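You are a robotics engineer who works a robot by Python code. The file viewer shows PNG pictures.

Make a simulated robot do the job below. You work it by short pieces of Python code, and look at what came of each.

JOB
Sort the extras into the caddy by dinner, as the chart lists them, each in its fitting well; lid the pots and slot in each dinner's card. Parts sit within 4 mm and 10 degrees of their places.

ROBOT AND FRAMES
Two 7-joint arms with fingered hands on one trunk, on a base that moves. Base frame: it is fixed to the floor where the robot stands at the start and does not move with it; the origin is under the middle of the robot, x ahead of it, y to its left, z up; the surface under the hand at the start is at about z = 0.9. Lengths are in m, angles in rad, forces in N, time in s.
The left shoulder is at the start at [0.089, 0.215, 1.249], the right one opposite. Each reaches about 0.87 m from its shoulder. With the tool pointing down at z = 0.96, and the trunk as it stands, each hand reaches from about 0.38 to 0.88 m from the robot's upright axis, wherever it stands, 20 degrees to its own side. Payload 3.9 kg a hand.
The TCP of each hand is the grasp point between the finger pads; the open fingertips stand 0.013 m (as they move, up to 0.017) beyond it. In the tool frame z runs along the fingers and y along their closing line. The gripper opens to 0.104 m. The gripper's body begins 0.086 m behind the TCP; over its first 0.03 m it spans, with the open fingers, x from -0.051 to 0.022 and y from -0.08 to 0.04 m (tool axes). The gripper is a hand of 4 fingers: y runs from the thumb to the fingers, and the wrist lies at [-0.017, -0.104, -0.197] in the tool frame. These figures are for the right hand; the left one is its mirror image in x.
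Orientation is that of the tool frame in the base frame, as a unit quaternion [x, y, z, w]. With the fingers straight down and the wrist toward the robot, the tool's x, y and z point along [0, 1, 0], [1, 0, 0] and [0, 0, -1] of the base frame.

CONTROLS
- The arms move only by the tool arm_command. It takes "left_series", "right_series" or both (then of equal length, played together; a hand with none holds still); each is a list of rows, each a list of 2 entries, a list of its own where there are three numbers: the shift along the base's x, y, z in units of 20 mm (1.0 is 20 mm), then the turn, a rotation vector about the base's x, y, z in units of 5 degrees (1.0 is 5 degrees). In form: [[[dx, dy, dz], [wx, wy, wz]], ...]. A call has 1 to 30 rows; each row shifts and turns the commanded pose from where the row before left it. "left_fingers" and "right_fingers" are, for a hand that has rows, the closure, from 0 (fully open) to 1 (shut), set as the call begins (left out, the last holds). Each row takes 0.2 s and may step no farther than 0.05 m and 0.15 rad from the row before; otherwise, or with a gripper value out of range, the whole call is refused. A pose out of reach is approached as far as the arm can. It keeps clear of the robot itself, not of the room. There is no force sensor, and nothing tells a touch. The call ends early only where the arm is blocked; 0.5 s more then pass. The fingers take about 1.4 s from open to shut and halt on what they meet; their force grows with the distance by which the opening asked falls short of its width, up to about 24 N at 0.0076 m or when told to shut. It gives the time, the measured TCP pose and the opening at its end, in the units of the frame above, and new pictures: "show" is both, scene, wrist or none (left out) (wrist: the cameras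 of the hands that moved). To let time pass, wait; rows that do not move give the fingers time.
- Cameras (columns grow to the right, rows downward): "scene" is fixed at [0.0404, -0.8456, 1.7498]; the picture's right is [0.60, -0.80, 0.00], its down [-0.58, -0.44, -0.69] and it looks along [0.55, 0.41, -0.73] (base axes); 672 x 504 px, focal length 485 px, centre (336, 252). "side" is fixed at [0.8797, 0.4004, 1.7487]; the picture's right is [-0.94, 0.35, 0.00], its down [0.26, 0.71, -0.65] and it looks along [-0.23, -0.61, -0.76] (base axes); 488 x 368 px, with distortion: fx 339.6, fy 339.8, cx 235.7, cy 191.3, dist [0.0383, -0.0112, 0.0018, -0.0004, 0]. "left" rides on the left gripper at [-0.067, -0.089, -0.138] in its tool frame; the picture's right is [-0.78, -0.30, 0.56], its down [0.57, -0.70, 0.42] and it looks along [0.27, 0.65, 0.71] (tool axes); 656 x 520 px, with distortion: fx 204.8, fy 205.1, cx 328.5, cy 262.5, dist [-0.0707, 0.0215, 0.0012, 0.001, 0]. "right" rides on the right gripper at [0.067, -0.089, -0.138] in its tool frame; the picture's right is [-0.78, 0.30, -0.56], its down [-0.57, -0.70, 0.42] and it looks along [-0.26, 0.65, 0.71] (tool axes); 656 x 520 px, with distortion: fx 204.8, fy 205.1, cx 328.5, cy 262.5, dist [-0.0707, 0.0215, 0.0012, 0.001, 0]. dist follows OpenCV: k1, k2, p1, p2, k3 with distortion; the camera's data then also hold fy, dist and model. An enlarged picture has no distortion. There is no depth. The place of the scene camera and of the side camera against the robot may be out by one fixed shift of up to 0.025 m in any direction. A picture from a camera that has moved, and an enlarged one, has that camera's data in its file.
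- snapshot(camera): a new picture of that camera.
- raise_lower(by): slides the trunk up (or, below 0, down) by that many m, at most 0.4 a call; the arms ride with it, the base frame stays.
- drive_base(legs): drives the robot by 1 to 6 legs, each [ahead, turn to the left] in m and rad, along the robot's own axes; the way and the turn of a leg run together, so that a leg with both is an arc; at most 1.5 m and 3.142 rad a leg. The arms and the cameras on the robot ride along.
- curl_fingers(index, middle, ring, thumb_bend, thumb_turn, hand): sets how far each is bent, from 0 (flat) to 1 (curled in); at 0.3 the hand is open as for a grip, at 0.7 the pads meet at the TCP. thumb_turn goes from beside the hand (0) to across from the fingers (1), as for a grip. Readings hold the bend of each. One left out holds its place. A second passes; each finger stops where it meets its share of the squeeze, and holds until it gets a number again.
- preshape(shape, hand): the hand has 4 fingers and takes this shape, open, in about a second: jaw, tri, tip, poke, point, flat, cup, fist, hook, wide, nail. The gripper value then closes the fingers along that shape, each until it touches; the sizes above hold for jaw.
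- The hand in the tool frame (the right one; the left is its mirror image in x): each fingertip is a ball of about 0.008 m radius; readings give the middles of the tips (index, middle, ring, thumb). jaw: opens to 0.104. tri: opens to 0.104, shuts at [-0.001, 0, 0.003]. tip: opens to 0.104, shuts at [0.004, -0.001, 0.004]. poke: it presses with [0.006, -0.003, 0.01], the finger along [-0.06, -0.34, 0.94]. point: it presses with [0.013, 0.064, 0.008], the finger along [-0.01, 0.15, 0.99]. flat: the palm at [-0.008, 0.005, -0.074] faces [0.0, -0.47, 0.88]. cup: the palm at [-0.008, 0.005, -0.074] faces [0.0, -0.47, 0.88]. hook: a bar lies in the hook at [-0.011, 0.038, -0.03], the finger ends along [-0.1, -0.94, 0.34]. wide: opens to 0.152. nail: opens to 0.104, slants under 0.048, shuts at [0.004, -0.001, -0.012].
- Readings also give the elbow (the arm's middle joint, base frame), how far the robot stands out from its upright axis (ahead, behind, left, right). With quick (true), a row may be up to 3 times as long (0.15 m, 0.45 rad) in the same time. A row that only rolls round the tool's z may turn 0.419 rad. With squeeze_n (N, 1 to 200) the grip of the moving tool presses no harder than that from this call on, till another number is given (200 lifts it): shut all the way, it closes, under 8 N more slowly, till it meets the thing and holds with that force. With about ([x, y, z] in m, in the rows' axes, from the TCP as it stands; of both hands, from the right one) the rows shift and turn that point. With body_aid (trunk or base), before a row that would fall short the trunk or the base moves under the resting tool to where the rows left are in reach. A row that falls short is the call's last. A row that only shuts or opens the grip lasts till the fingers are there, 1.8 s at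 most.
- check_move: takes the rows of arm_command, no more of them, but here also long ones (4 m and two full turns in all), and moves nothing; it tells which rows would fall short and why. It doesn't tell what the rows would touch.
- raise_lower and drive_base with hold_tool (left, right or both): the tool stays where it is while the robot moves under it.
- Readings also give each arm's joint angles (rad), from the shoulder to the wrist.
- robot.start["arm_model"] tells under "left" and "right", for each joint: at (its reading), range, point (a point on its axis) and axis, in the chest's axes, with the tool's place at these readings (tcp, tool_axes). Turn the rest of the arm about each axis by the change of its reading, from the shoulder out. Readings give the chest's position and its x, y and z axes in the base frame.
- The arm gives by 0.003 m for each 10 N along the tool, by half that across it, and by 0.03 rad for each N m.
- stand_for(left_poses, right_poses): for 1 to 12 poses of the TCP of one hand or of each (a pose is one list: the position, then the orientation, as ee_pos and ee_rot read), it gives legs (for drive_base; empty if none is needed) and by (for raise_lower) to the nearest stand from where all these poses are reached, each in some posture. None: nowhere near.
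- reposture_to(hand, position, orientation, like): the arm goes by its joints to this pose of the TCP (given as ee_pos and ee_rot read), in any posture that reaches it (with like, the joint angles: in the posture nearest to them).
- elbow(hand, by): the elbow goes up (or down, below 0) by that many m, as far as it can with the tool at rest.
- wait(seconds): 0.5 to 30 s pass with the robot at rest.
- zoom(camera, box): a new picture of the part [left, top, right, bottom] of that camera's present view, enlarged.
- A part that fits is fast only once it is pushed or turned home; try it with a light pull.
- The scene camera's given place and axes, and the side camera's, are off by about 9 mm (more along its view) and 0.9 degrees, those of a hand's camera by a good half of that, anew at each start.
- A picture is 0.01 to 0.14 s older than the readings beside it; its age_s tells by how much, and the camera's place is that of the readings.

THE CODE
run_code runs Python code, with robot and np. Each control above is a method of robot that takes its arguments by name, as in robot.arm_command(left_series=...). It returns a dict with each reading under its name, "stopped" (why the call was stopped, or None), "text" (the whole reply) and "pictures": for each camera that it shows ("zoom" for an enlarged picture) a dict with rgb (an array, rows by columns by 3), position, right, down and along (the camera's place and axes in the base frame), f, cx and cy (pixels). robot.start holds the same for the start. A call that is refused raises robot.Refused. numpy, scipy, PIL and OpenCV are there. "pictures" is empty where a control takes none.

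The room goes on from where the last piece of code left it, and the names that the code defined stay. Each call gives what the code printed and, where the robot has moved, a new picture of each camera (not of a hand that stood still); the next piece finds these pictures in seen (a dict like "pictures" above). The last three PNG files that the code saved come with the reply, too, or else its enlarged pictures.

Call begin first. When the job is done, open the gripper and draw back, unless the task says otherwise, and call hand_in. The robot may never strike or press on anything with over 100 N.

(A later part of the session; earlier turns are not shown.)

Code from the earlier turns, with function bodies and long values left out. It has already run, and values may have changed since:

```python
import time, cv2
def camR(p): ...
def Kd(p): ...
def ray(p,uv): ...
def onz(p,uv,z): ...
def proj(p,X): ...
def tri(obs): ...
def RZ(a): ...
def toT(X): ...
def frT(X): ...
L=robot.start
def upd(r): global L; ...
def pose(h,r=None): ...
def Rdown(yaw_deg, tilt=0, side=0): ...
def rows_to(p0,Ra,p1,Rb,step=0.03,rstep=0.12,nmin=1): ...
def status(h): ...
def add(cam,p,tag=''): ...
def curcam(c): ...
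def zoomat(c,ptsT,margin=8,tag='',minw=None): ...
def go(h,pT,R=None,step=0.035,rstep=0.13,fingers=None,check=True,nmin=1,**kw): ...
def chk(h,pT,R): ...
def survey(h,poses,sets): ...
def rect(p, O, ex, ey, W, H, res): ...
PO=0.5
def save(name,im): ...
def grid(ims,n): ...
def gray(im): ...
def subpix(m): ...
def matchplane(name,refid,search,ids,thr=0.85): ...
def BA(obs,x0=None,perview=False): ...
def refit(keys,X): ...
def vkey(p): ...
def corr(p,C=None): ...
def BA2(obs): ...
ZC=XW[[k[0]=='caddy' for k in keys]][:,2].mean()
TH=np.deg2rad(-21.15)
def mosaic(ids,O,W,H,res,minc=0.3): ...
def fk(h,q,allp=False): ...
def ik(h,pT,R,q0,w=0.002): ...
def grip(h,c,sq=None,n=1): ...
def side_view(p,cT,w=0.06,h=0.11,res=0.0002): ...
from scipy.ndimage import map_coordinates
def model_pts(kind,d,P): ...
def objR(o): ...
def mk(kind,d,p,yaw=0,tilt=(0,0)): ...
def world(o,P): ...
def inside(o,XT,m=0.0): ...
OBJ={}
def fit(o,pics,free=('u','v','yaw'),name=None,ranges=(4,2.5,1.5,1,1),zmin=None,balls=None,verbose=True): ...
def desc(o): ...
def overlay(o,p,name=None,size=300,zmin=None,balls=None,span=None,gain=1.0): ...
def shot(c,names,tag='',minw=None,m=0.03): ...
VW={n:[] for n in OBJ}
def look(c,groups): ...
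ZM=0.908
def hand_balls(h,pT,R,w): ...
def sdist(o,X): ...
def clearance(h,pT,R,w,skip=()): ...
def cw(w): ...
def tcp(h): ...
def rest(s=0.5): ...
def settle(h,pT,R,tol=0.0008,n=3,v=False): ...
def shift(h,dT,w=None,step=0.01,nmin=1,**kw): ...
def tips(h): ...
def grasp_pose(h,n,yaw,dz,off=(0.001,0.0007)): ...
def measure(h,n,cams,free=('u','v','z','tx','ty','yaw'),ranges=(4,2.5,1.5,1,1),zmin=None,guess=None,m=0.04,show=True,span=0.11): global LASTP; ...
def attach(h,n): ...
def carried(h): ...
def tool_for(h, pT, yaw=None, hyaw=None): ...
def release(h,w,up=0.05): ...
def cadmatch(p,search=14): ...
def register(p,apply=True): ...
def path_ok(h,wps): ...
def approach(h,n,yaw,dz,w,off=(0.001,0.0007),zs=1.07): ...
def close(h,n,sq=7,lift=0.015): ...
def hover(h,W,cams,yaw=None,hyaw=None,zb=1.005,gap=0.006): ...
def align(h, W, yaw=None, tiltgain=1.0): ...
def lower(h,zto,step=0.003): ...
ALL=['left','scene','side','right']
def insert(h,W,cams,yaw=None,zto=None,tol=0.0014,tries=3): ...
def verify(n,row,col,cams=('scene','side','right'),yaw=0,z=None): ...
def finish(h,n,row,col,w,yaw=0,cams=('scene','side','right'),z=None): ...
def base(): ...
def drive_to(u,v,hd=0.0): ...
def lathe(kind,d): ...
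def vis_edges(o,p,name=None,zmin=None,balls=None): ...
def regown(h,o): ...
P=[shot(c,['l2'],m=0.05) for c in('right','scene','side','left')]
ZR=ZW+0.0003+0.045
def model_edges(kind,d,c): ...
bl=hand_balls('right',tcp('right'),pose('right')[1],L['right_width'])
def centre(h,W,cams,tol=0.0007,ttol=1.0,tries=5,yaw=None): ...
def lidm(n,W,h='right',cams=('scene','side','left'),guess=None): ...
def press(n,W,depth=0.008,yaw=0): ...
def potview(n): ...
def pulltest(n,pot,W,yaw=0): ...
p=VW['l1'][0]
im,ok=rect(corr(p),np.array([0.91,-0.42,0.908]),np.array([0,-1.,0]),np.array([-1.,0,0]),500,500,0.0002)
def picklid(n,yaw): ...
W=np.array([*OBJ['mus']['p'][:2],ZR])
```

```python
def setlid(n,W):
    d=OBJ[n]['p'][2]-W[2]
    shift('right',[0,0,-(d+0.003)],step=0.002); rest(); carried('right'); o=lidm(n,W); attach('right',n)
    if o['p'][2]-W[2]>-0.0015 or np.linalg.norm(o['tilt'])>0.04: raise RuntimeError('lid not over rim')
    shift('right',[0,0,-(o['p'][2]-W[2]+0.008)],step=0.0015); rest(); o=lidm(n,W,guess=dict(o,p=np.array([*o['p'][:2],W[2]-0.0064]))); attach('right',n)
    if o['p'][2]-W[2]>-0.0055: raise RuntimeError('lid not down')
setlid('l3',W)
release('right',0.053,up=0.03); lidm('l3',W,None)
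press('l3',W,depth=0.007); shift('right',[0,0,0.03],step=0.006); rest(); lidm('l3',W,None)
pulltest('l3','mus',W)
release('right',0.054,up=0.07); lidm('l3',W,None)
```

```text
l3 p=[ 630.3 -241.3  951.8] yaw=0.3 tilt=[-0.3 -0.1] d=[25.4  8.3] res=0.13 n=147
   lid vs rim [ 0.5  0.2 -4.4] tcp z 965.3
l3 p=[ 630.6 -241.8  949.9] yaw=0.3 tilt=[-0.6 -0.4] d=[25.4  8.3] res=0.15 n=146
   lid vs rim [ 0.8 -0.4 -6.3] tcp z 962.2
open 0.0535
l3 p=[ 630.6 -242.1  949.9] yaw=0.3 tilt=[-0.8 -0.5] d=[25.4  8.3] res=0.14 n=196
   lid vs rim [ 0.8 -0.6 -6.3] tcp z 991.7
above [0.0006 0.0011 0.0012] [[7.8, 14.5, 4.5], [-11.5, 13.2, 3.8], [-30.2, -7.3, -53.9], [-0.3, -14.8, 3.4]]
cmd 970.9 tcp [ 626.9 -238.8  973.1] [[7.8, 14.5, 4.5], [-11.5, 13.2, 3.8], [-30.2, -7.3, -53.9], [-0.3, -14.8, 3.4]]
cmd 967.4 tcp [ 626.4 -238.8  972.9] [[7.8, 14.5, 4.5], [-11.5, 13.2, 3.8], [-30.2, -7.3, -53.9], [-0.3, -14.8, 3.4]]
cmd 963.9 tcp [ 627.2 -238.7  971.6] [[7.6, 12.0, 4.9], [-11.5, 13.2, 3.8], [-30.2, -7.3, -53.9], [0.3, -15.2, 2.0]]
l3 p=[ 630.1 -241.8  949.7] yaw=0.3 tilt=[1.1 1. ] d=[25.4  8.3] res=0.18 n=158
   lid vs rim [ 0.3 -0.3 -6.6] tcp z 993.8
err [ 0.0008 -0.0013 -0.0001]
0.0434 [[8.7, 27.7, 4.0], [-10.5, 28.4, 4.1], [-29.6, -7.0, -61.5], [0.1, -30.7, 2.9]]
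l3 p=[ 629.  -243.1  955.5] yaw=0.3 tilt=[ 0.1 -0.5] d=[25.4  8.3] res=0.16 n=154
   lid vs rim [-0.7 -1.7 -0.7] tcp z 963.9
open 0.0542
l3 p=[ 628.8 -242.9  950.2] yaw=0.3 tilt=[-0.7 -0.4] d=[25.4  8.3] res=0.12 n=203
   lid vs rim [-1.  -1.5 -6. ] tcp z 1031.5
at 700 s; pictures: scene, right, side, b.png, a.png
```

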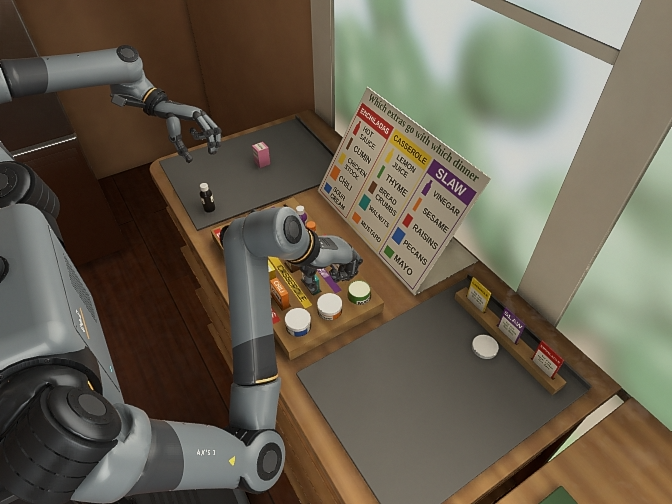

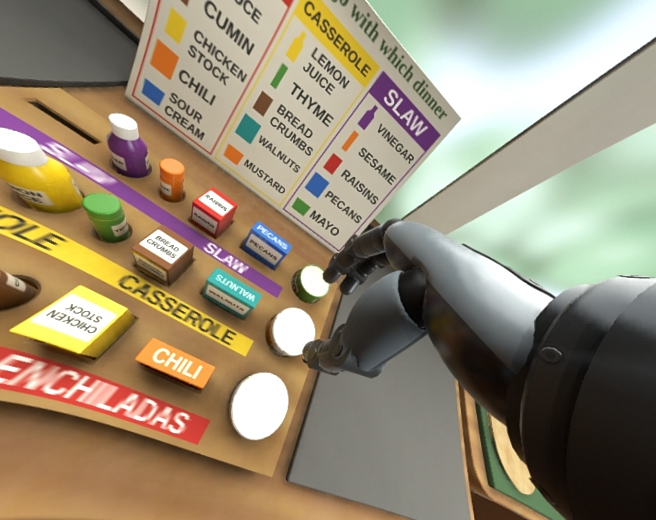

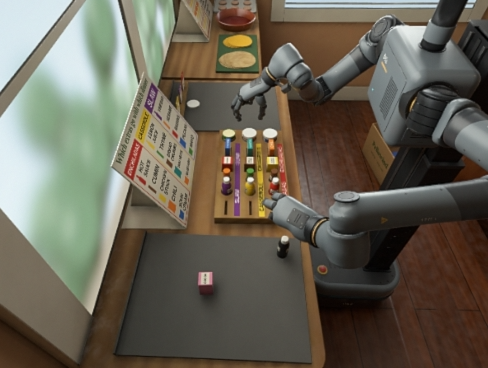

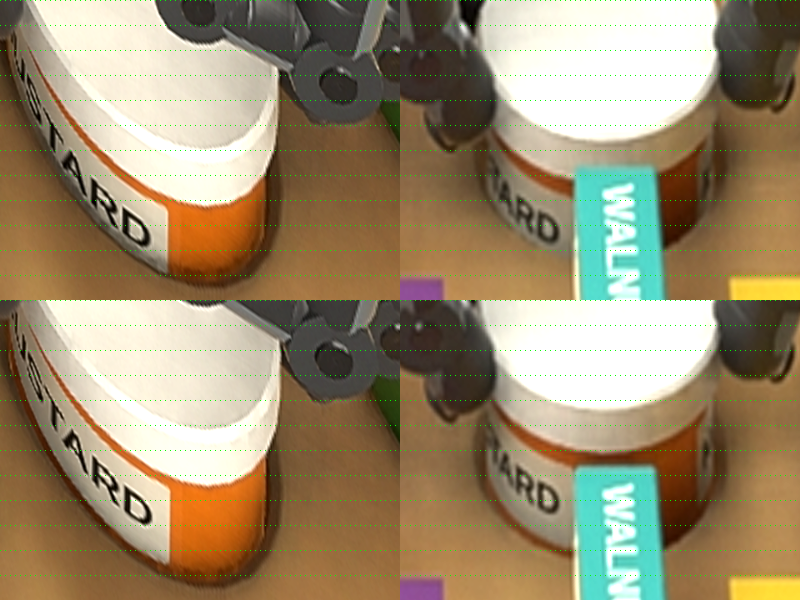

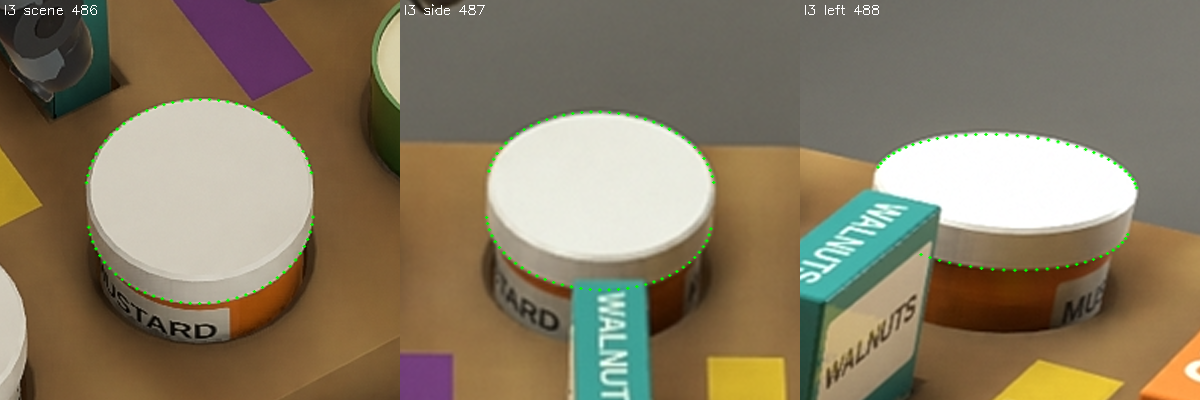

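```python
go('right',[0.68,-0.36,1.07],Rdown(-10))
r=upd(robot.elbow(hand='right',by=0.18)); print(r['stopped']); status('right')
go('right',[0.8,-0.47,1.05],Rdown(-85)); status('right')
approach('right','l1',-88,0.0083-0.0135,0.064,off=(0.001,0.0),zs=1.03); status('right')
bl=hand_balls('right',tcp('right'),pose('right')[1],L['right_width'])
P=[shot(c,['l1'],m=0.05) for c in('right','scene','side')]; o=fit(OBJ['l1'],P[:1],('u','v'),'l1',balls=bl)
save('a.png',grid([overlay(OBJ['l1'],q,'l1',size=450,span=0.12,balls=bl,gain=1.3) for q in P],3))
```

```text
None
right T [ 0.6792 -0.3592  1.0662] ypr [-9.9 -0.3 -0. ] w 0.054 q [ 1.02  1.13 -0.93  2.17  0.85 -1.52  1.34] elb [ 0.37 -0.64  1.19]
right T [ 0.8007 -0.4702  1.0527] ypr [-85.1   0.2  -0.1] w 0.054 q [ 1.29  0.65 -1.03  1.15  0.79 -1.98  2.01] elb [ 0.46 -0.52  1.19]
l1 clear [(22.0, 'cs'), (27.5, 'ce')]
Traceback (most recent call last):
  File "code68", line 5, in <module>
    approach('right','l1',-88,0.0083-0.0135,0.064,off=(0.001,0.0),zs=1.03); status('right')
    ~~~~~~~~^^^^^^^^^^^^^^^^^^^^^^^^^^^^^^^^^^^^^^^^^^^^^^^^^^^^^^^^^^^^^^
  File "code31", line 12, in approach
    path_ok(h,wps)
    ~~~~~~~^^^^^^^
  File "code31", line 8, in path_ok
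    if 'every row is in reach' not in c['text']: raise RuntimeError(c['text'])
                                                 ^^^^^^^^^^^^^^^^^^^^^^^^^^^^^
RuntimeError: right hand would fall short: row 3, 4 (row 3: the arm is stretched; short by 0.039 m and 0.0 rad; the last pose is in reach with the trunk moved by -0.1 m; with body_aid the robot looks for a place from which the rows are in reach)
right fingertips at the last pose, as now bent (base frame): [[0.624, -0.784, 0.917], [0.604, -0.778, 0.917], [0.599, -0.732, 0.975], [0.637, -0.715, 0.918]]
at 706 s; pictures: scene, right, side
```

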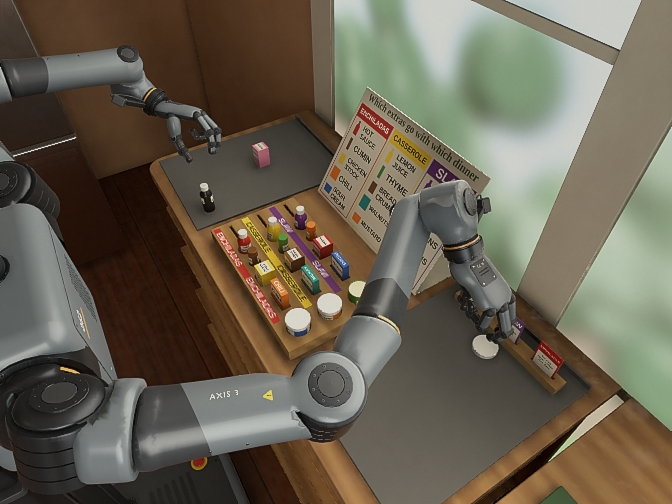

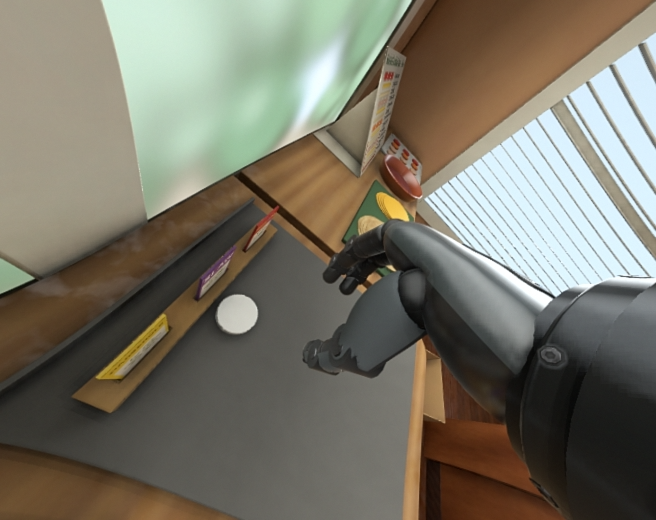

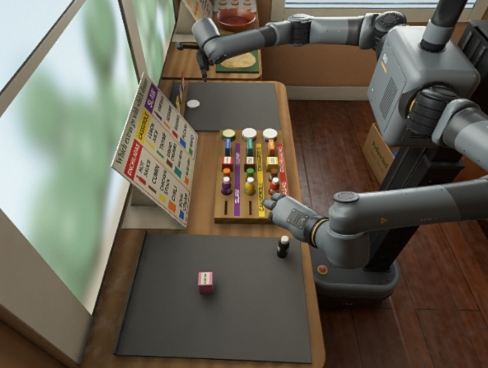

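```python
go('right',[0.76,-0.48,1.05],Rdown(-80))
r=upd(robot.drive_base(legs=[[0.05,0]])); print(r['stopped'],base()); status('right'); status('left')
approach('right','l1',-82,0.0083-0.0135,0.064,off=(0.001,0.0),zs=1.03); status('right')
bl=hand_balls('right',tcp('right'),pose('right')[1],L['right_width'])
P=[shot(c,['l1'],m=0.05) for c in('right','scene','side')]; o=fit(OBJ['l1'],P[:1],('u','v'),'l1',balls=bl)
save('a.png',grid([overlay(OBJ['l1'],q,'l1',size=450,span=0.12,balls=bl,gain=1.3) for q in P],3))
```

```text
None (array([ 0.1544, -0.1979]), np.float64(-0.023862863203199358))
right T [ 0.8095 -0.484   1.0474] ypr [-79.9  -0.2   0. ] w 0.054 q [ 1.22  0.87 -1.08  1.5   0.9  -1.98  2.09] elb [ 0.48 -0.58  1.2 ]
left T [0.6033 0.1995 1.089 ] ypr [-24.8 -17.1 -31.7] w 0.0409 q [ 1.69  2.21 -1.87  1.87  2.86 -0.98 -0.81] elb [0.19 0.29 1.31]
l1 clear [(17.7, 'cs'), (24.7, 'ce')]
grasp err [ 1.3  0.4 -0.9] w 0.0636
right T [ 0.8529 -0.4709  0.9224] ypr [-82.4   0.2  -0.4] w 0.0636 q [ 1.2   0.6  -1.26  1.06  0.85 -1.7   2.11] elb [ 0.5  -0.51  1.16]
l1 p=[ 855.5 -469.1  908. ] yaw=0.0 tilt=[0. 0.] d=[25.4  8.3] res=0.07 n=66
at 714 s; pictures: scene, right, left, side, a.png
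```

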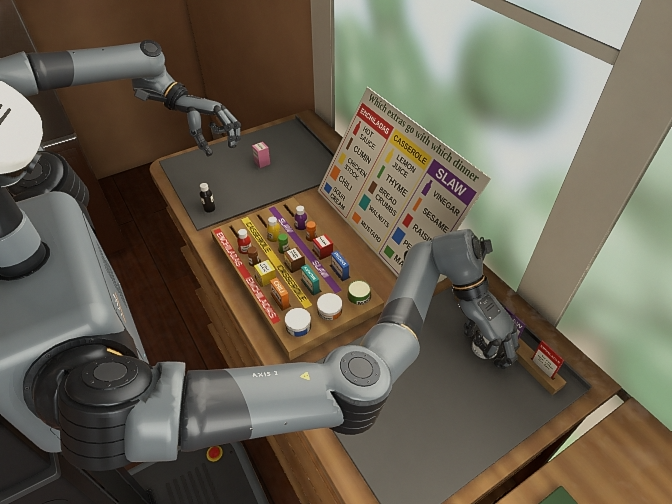

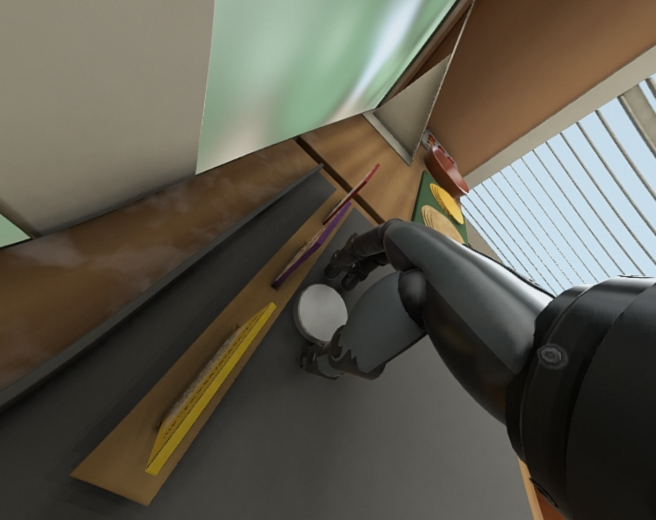

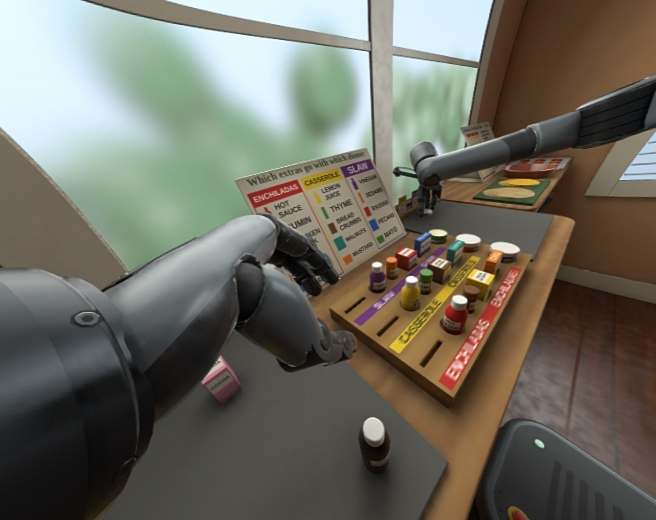

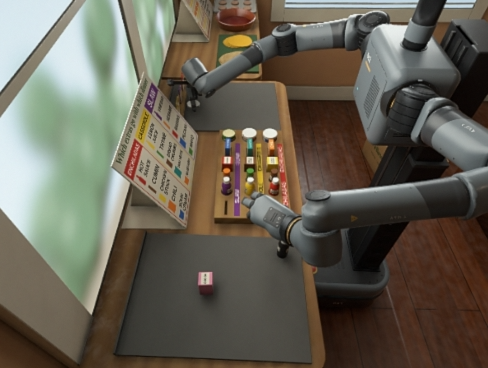

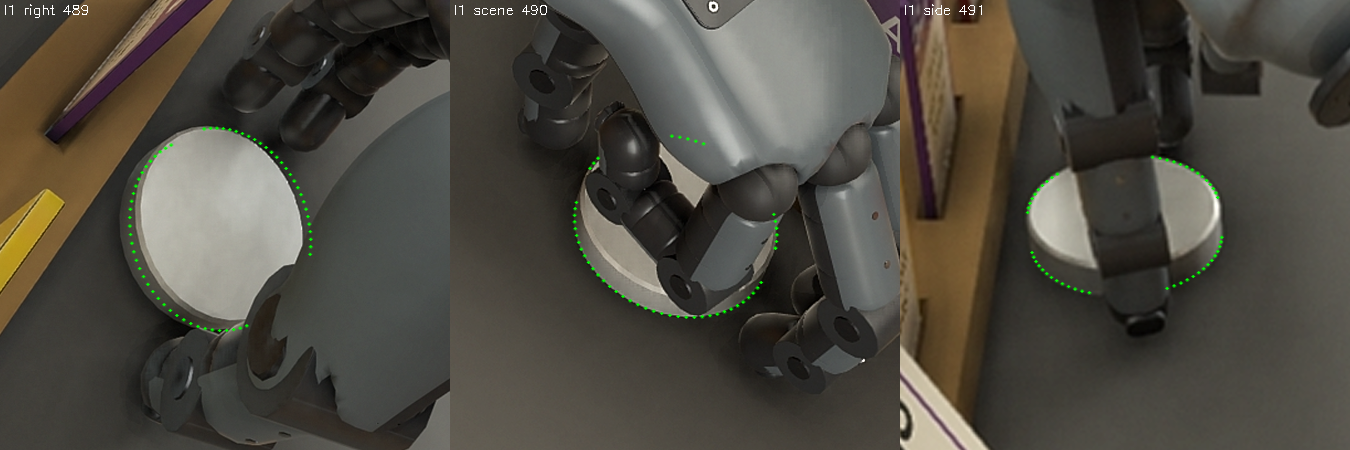

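```python
shift('right',[0.0005,0,-0.004],step=0.002); rest(); status('right')
bl=hand_balls('right',tcp('right'),pose('right')[1],L['right_width'])
p=shot('right',['l1'],m=0.05); o=fit(OBJ['l1'],[p],('u','v'),'l1',balls=bl)
o=fit(OBJ['l1'],[p],('u','v','z'),'l1',balls=bl); print('rel',(o['p']-tcp('right'))*1000)
close('right','l1',sq=7,lift=0.02)
OBJ['l1']=measure('right','l1',['right','side','scene'],free=('u','v','z','tx','ty'),span=0.1); print('rel',(OBJ['l1']['p']-tcp('right'))*1000)
```

```text
right T [ 0.8538 -0.4704  0.9202] ypr [-82.4   0.1  -0.4] w 0.0643 q [ 1.2   0.6  -1.26  1.05  0.85 -1.7   2.11] elb [ 0.5  -0.5   1.16]
l1 p=[ 855.  -469.6  908. ] yaw=0.0 tilt=[0. 0.] d=[25.4  8.3] res=0.08 n=63
l1 p=[ 849.6 -479.5  896.2] yaw=0.0 tilt=[0. 0.] d=[25.4  8.3] res=0.19 n=62
rel [ -4.1466  -9.0835 -24.0285]
closed 0.0446 [[8.5, 27.2, 3.7], [-11.1, 25.2, 3.7], [-30.1, -7.0, -52.5], [-0.1, -35.3, 3.6]]
lifted 0.042
l1 p=[ 852.4 -468.1  925.9] yaw=-0.1 tilt=[-0.3 -0.5] d=[25.4  8.3] res=0.07 n=103
rel [ -1.8397   2.4658 -11.9246]
at 718 s; pictures: scene, right, side, a.png
```

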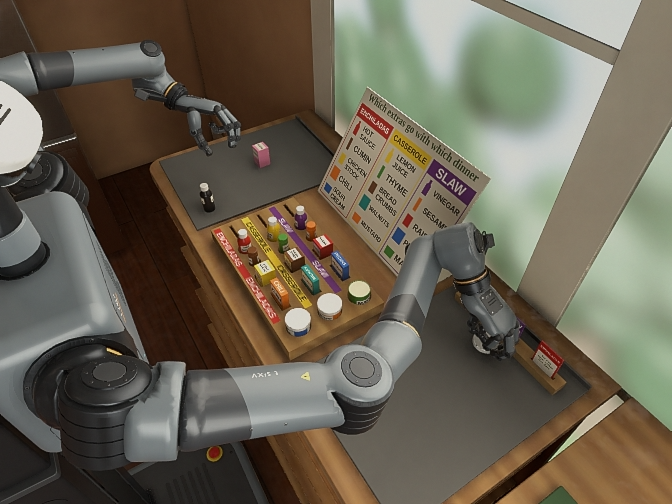

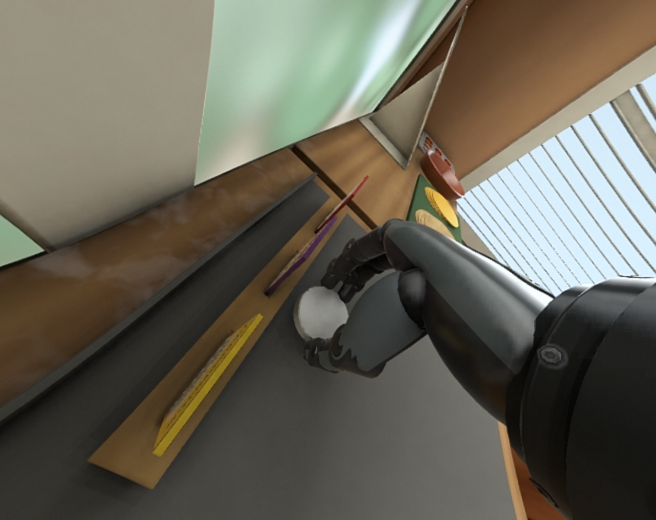

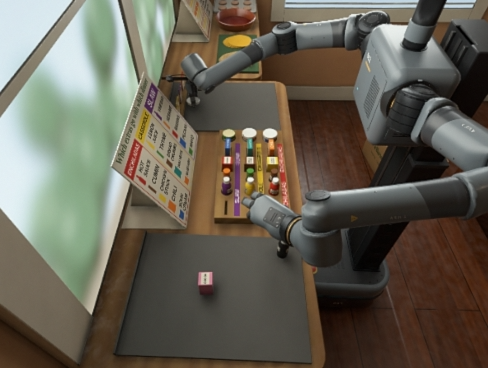

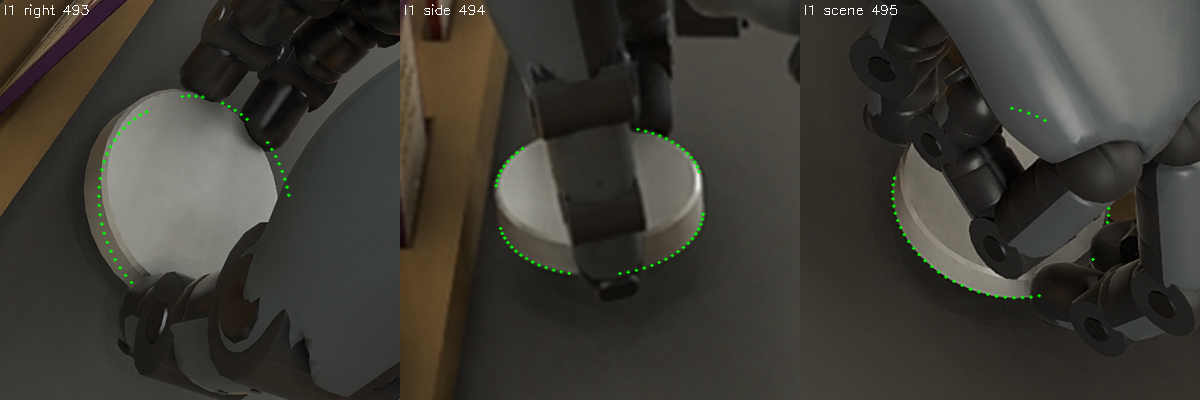

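```python
OBJ['l1']=fit(OBJ['l1'],LASTP[:1],('u','v'),'l1',balls=hand_balls('right',tcp('right'),pose('right')[1],L['right_width'])); attach('right','l1')
W=np.array([*OBJ['may']['p'][:2],ZR]); hover('right',W,ALL,hyaw=5,zb=1.005,gap=0.006)
print(centre('right',W,ALL))
```

```text
l1 p=[ 856.3 -467.1  925.9] yaw=-0.1 tilt=[-0.3 -0.5] d=[25.4  8.3] res=0.15 n=46
right T [ 0.7055 -0.2443  0.9738] ypr [ 5.1  0.6 -0.7] w 0.0418 q [ 1.13  0.91 -1.3   2.1   0.68 -1.34  1.41] elb [ 0.47 -0.59  1.18]
pred p=[ 702.  -242.2  961.9] yaw=87.4 tilt=[-0.1 -0. ] d=[25.4  8.3] res=0.00 n=0
reg left 27 seen shift [-0.06  2.19]
reg right 6 seen shift [-1.   0.2]
l1 p=[ 699.9 -243.8  961. ] yaw=87.4 tilt=[-0.4  0.8] d=[25.4  8.3] res=0.16 n=199
hover offset [-2.2 -1.5 -1.2]
reg left 27 seen shift [-0.04  2.15]
reg right 6 seen shift [ 1.05 -0.03]
l1 p=[ 702.4 -242.2  960.7] yaw=87.4 tilt=[-0.  -0.1] d=[25.4  8.3] res=0.13 n=203
offset [0.3 0.1 4.5] 0.0418
True
at 727 s; pictures: scene, right, side, a.png
```

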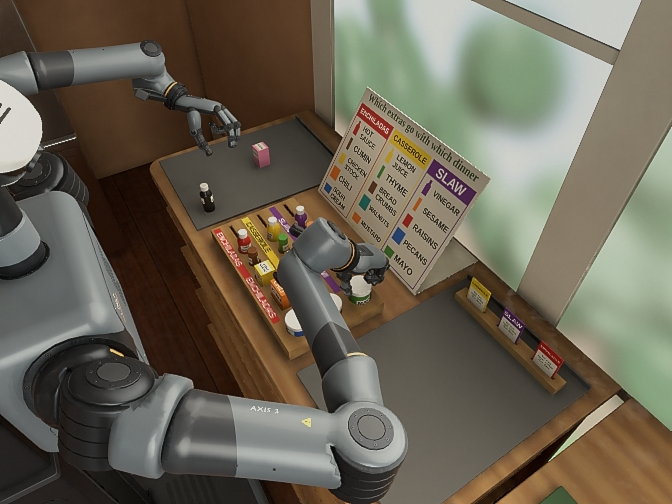

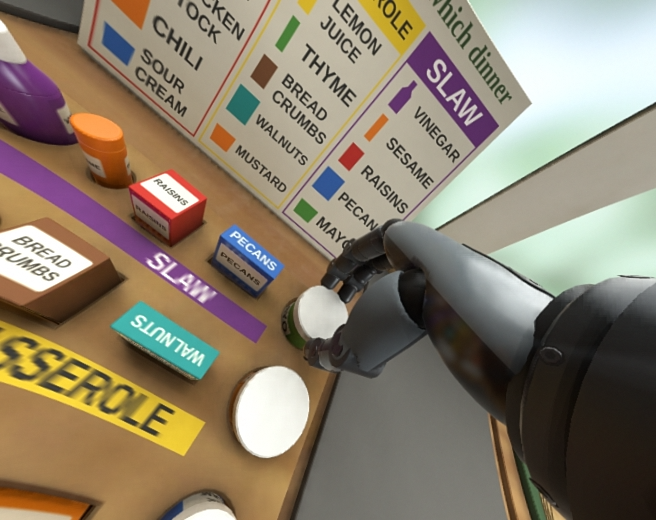

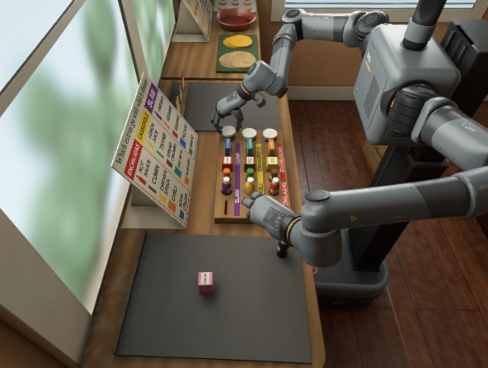

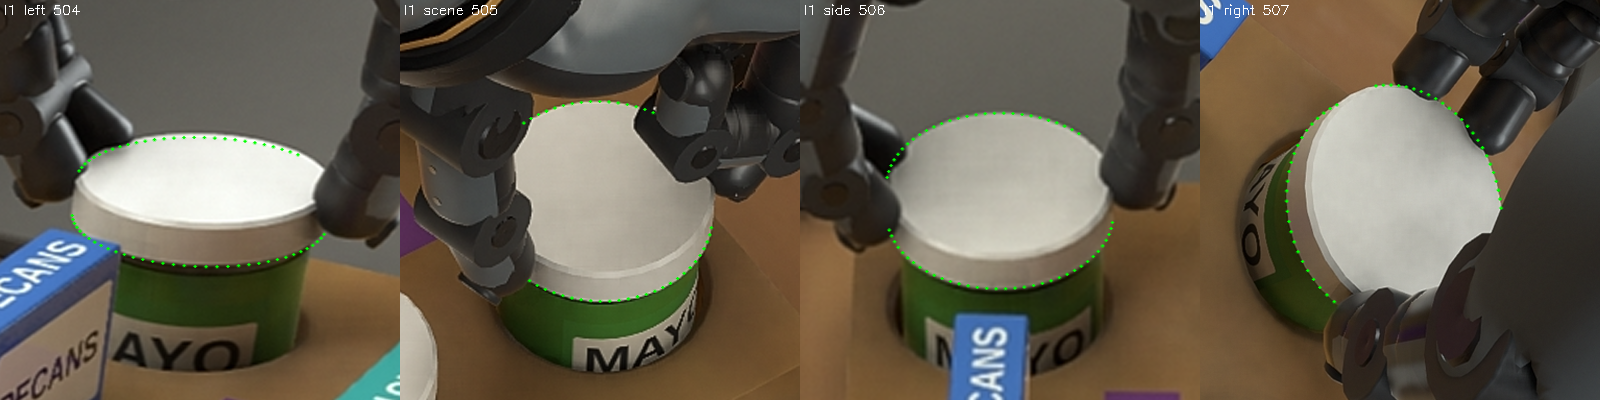

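```python
setlid('l1',W)
release('right',0.053,up=0.03); lidm('l1',W,None)
press('l1',W,depth=0.007,yaw=5); shift('right',[0,0,0.03],step=0.006); rest(); lidm('l1',W,None)
pulltest('l1','may',W,yaw=10)
release('right',0.054,up=0.07); lidm('l1',W,None)
```

```text
l1 p=[ 702.  -242.8  953.5] yaw=87.4 tilt=[-0.1 -0.3] d=[25.4  8.3] res=0.16 n=153
   lid vs rim [-0.1 -0.5 -2.7] tcp z 965.0
l1 p=[ 701.9 -242.9  949.3] yaw=87.4 tilt=[-2.3  0.3] d=[25.4  8.3] res=0.19 n=137
   lid vs rim [-0.2 -0.6 -6.9] tcp z 960.2
open 0.0537
l1 p=[ 702.4 -242.6  950.2] yaw=87.4 tilt=[-0.7 -0.5] d=[25.4  8.3] res=0.16 n=199
   lid vs rim [ 0.3 -0.3 -6. ] tcp z 990.0
above [-0.0002 -0.0021  0.0019] [[8.2, 13.7, 3.5], [-11.5, 14.2, 4.1], [-30.6, -7.4, -54.0], [-0.9, -14.6, 3.0]]
cmd 971.2 tcp [ 698.7 -242.8  974.2] [[8.2, 13.7, 3.5], [-11.5, 14.2, 4.1], [-30.6, -7.4, -54.0], [-0.9, -14.6, 3.0]]
cmd 967.7 tcp [ 698.4 -243.2  971.8] [[7.9, 10.7, 3.2], [-11.2, 11.1, 1.8], [-30.3, -7.3, -57.1], [-0.6, -13.5, 2.5]]
cmd 964.2 tcp [ 699.6 -243.3  972.3] [[8.4, 15.1, 3.8], [-11.2, 13.6, 4.0], [-30.1, -8.1, -54.0], [-0.4, -22.8, 4.2]]
l1 p=[ 704.2 -242.4  950.3] yaw=87.4 tilt=[-0.8 -0.7] d=[25.4  8.3] res=0.15 n=190
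   lid vs rim [ 2.1 -0.1 -6. ] tcp z 993.4
err [ 0.0002 -0.0011  0.0008]
0.0429 [[8.3, 28.4, 4.0], [-11.2, 29.3, 3.6], [-30.0, -7.5, -62.0], [0.0, -31.8, 3.6]]
l1 p=[ 701.7 -242.9  955.4] yaw=87.4 tilt=[-0.3 -0.3] d=[25.4  8.3] res=0.18 n=151
   lid vs rim [-0.3 -0.6 -0.8] tcp z 965.6
open 0.0543
l1 p=[ 701.9 -242.9  950.2] yaw=87.4 tilt=[-0.6 -0.5] d=[25.4  8.3] res=0.12 n=205
   lid vs rim [-0.2 -0.6 -6. ] tcp z 1029.1
at 760 s; pictures: scene, right, side, b.png, a.png
```

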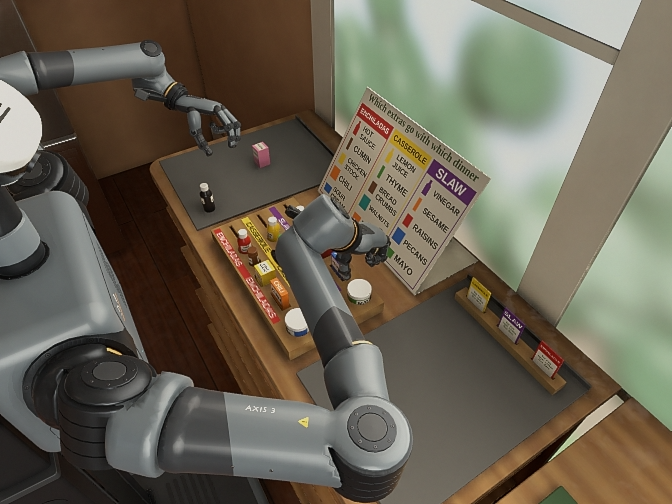

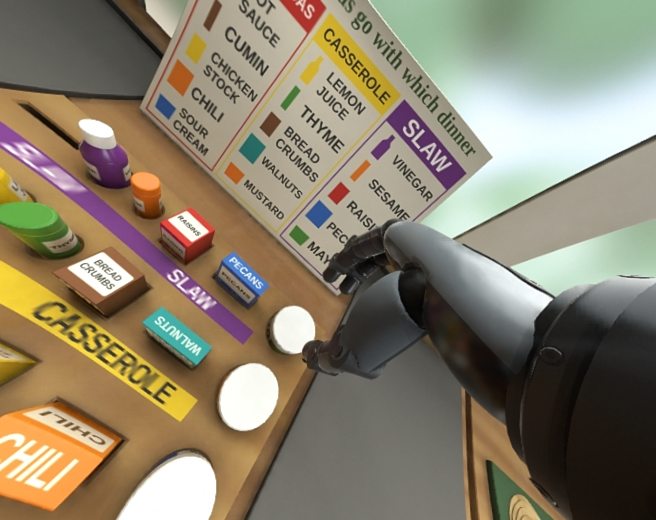

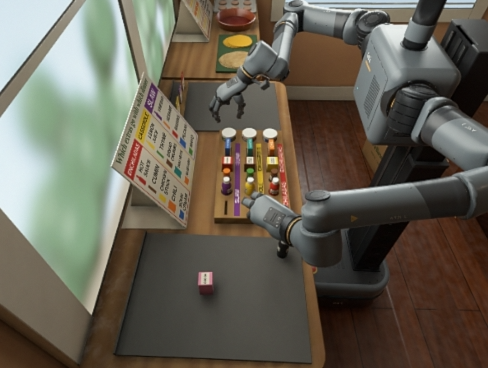

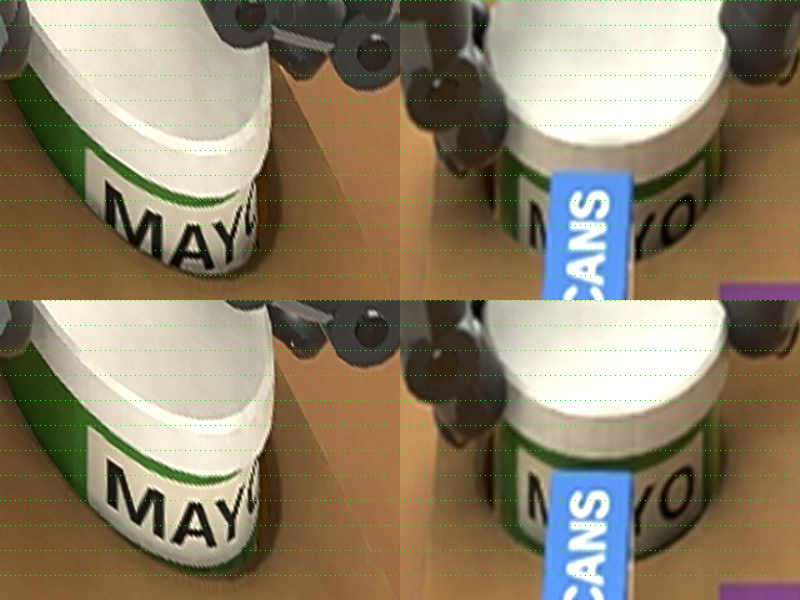

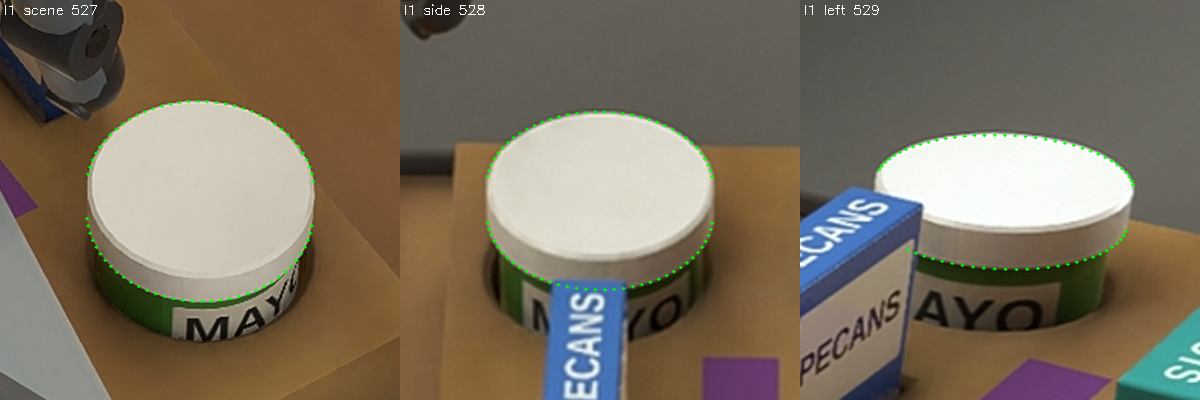

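```python
print(chk('left',[0.52,0.40,1.08],Rdown(-35,20,-30))['text'][:150])
r=go('left',[0.52,0.40,1.08],Rdown(-35,20,-30)); status('left')
for n in('cc','cs','ce'):
    g=mk('box',[0.0032,0.0496,0.07],[0.902,{'cc':-0.3871,'cs':-0.4772,'ce':-0.5672}[n],0.917],np.deg2rad(0.7))
    OBJ[n]=fit(g,[shot('scene',[g],m=0.035),VW[n][1],shot('side',[g],m=0.035)],['u','v','z','ty'],n,ranges=(2,1.5,1,0.7),zmin=0.926)
go('right',[0.75,-0.46,1.07],Rdown(0))
approach('right','cs',0.7,0.009,0.024,off=(0.001,0.0),zs=1.05); status('right'); print(tips('right'))
bl=hand_balls('right',tcp('right'),pose('right')[1],L['right_width'])
P=[shot(c,['cs'],m=0.05) for c in('right','scene','side')]; o=fit(OBJ['cs'],P[:1],('u','v'),'cs',balls=bl,zmin=0.926)
save('a.png',grid([overlay(OBJ['cs'],q,'cs',size=450,span=0.13,balls=bl,gain=1.3,zmin=0.926) for q in P],3))
```

```text
every row is in reach
left fingertips at the last pose, as now bent (base frame): [[0.642, 0.158, 1.09], [0.657, 0.168, 1.08], [0.658, 0.233, 1.107], 
left T [0.5187 0.3997 1.0827] ypr [-24.7 -17.3 -31.6] w 0.0409 q [ 2.22  2.12 -2.48  1.04  2.88 -1.6  -1.1 ] elb [0.23 0.3  1.29]
cc p=[ 900.4 -388.   917.9] yaw=0.7 tilt=[ 0. -0.] d=[ 3.2 49.6 70. ] res=0.09 n=159
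cs p=[ 901.5 -477.6  917.7] yaw=0.7 tilt=[0.  0.3] d=[ 3.2 49.6 70. ] res=0.20 n=183
ce p=[ 902.  -567.7  917.9] yaw=0.7 tilt=[0.  0.3] d=[ 3.2 49.6 70. ] res=0.18 n=162
cs clear [(36.6, 'ce'), (50.1, 'cc')]
grasp err [-0.8 -1.1  2.5] w 0.0238
grasp err [-0.6 -0.8 -1.2]
right T [ 0.9021 -0.4759  0.9799] ypr [ 0.9 -0.3 -0.1] w 0.0238 q [ 1.17  0.97 -1.2   1.33  1.08 -0.9   0.7 ] elb [ 0.46 -0.6   1.2 ]
[[8.8, 19.6, 3.4], [-10.7, 18.6, 4.3], [-30.6, -6.9, -53.2], [0.1, -21.3, 3.0]]
cs p=[ 902.6 -482.4  917.7] yaw=0.7 tilt=[0.  0.3] d=[ 3.2 49.6 70. ] res=0.04 n=25
at 772 s; pictures: scene, right, left, side, a.png
```

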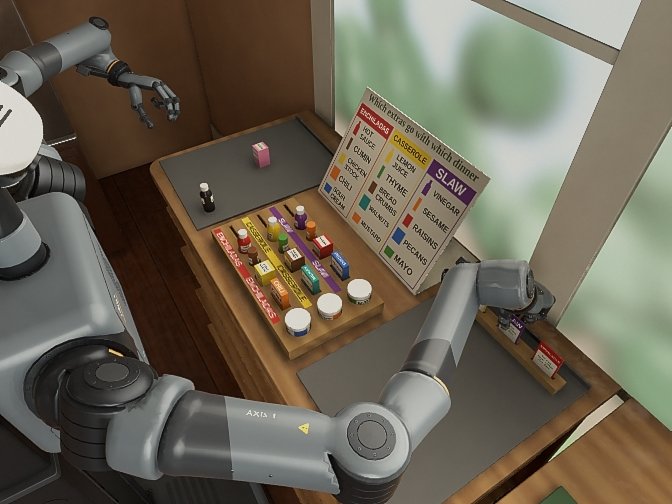

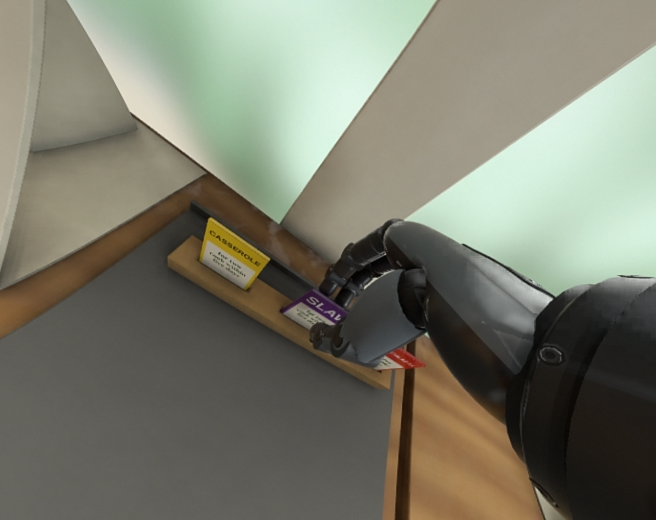

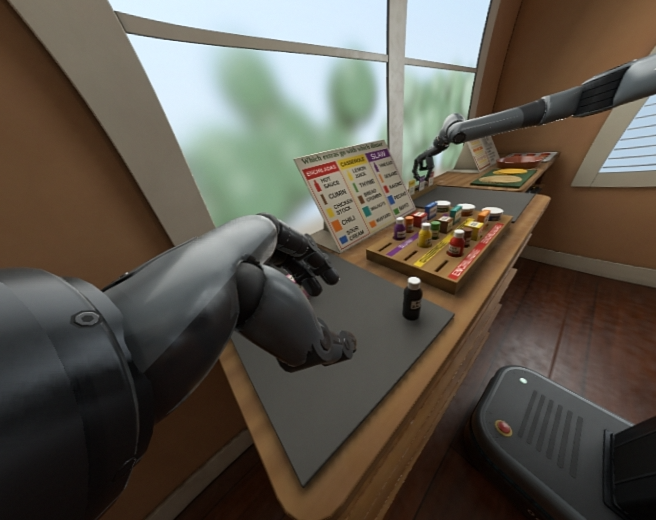

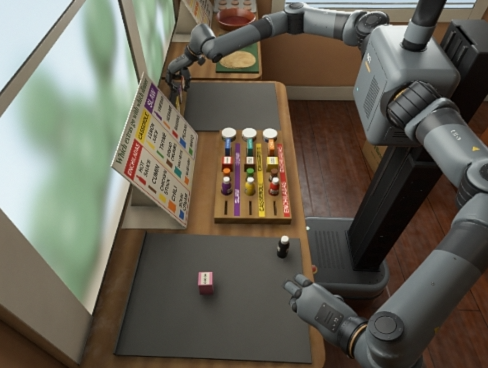

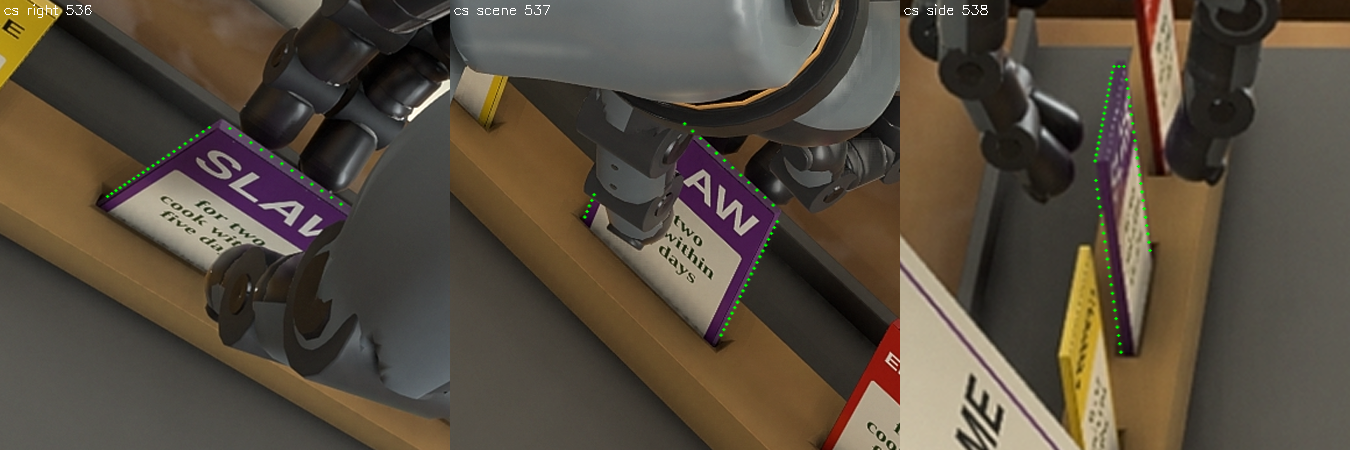

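```python
shift('right',[0.0015,0,-0.001]); rest()
close('right','cs',sq=7,lift=0.03); print(tips('right')); status('right')
bl=hand_balls('right',tcp('right'),pose('right')[1],L['right_width'])
P=[shot(c,['cs'],m=0.05) for c in('right','scene','side','left')]
save('a.png',grid([overlay(OBJ['cs'],q,'cs',size=450,span=0.13,balls=bl,gain=1.3) for q in P],4))
```

```text
closed 0.0 [[6.9, 5.8, 3.9], [-11.9, 5.6, 3.8], [-30.3, -5.9, -62.8], [0.4, -10.0, 2.2]]
lifted 0.0
[[6.8, 6.0, 3.5], [-11.1, 3.9, 4.6], [-30.3, -5.3, -63.8], [0.4, -10.0, 2.2]]
right T [ 0.9046 -0.4772  1.0098] ypr [ 0.9 -0.3 -0.1] w 0.0 q [ 1.21  0.99 -1.17  1.33  1.12 -0.96  0.68] elb [ 0.46 -0.6   1.21]
at 778 s; pictures: scene, right, side, a.png
```

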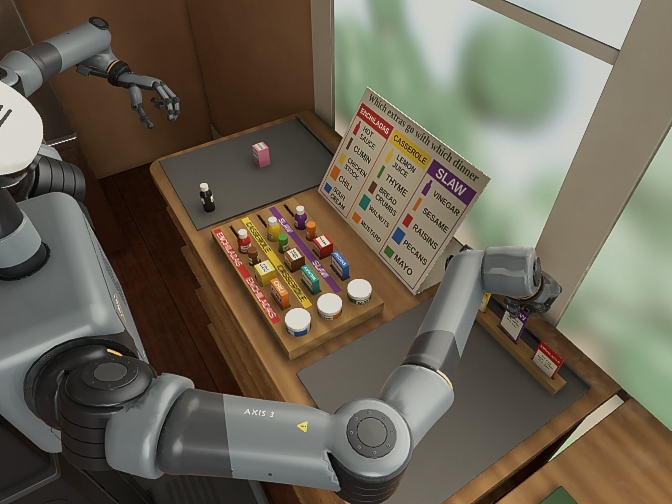

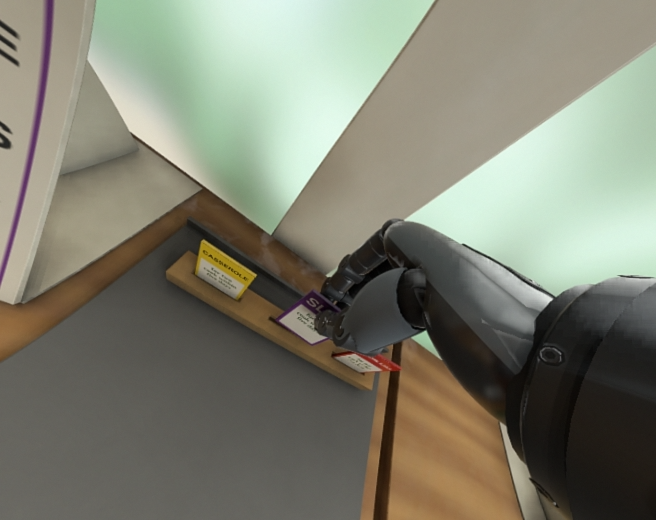

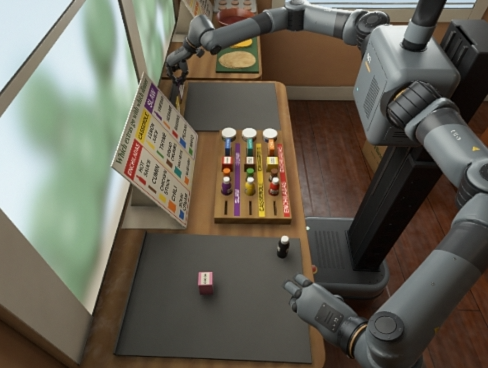

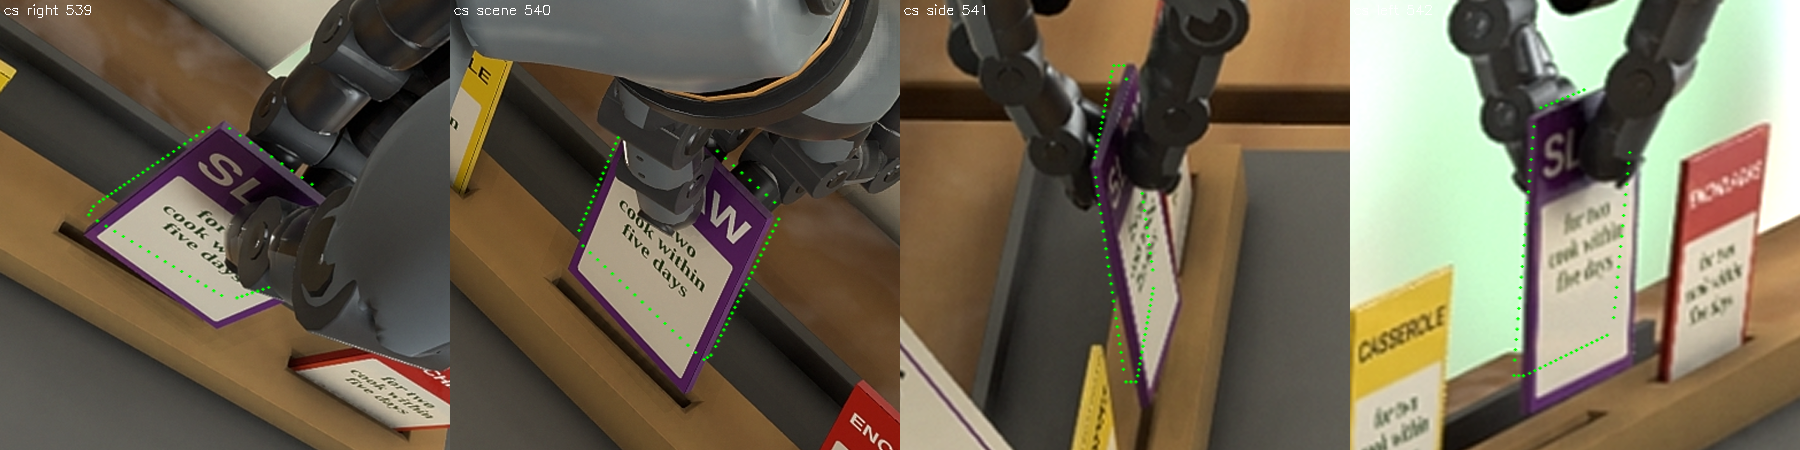

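```python
def score(o,pics,name,balls=None,zmin=None):
    tot=[]
    for p in pics:
        q=corr(p); key=('_g',p['id'])
        if key not in GC: GC[key]=cv2.GaussianBlur(np.sqrt(p['rgb'].astype(np.float32)+4),(0,0),0.8)
        im=GC[key]; P,uv,n=vis_edges(o,q,name,zmin,balls)
        if len(P)<3: continue
        f=lambda Q: np.stack([map_coordinates(im[...,c],[Q[:,1]-PO,Q[:,0]-PO],order=1,mode='nearest') for c in range(3)],-1)
        tot.append(np.minimum(np.linalg.norm(f(uv+n*1.2)-f(uv-n*1.2),axis=1),2.5))
    return float(np.concatenate(tot).mean())
GC={}
def cardfit(n,pics,h='right',free=('u','v','z','tx','ty','yaw'),tys=(-5,0,5),yaws=(-5,0,5),zmin=None):
    o=OBJ[n]; bl=hand_balls(h,tcp(h),pose(h)[1],0.001); piv=o['p']+objR(o)@[0,0,o['d'][2]-0.012]; res=[]
    for ty in tys:
        for yw in yaws:
            g=mk('box',o['d'],o['p'],o['yaw']+np.deg2rad(yw),o['tilt']+[0,np.deg2rad(ty)]); g['p']=piv-objR(g)@[0,0,o['d'][2]-0.012]
            try: f=fit(g,pics,free,n,ranges=(3,2,1.2,0.8),balls=bl,zmin=zmin,verbose=False); res.append((score(f,pics,n,bl,zmin),f))
            except Exception as ex: print(ex)
    res.sort(key=lambda r:-r[0])
    for s,f in res[:2]: print(round(s,2),desc(f))
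    o=res[0][1]; save('a.png',grid([overlay(o,q,n,size=450,span=0.12,balls=bl,gain=1.3,zmin=zmin) for q in pics],len(pics))); return o
o=OBJ['cs']; o['p'][2]-=0.008; o['d'][2]=0.078
OBJ['cs']=cardfit('cs',P[1:],free=('u','v','z','tx','ty','yaw','d2'),tys=(3,6),yaws=(-8,-4,0))
```

```text
2.14 p=[ 897.1 -480.3  943.5] yaw=-4.3 tilt=[-1.8  3. ] d=[ 3.2 49.6 74.9] res=0.16 n=210
2.14 p=[ 897.1 -480.3  943.5] yaw=-4.2 tilt=[-1.8  3. ] d=[ 3.2 49.6 74.8] res=0.16 n=210
at 778 s; pictures: a.png
```

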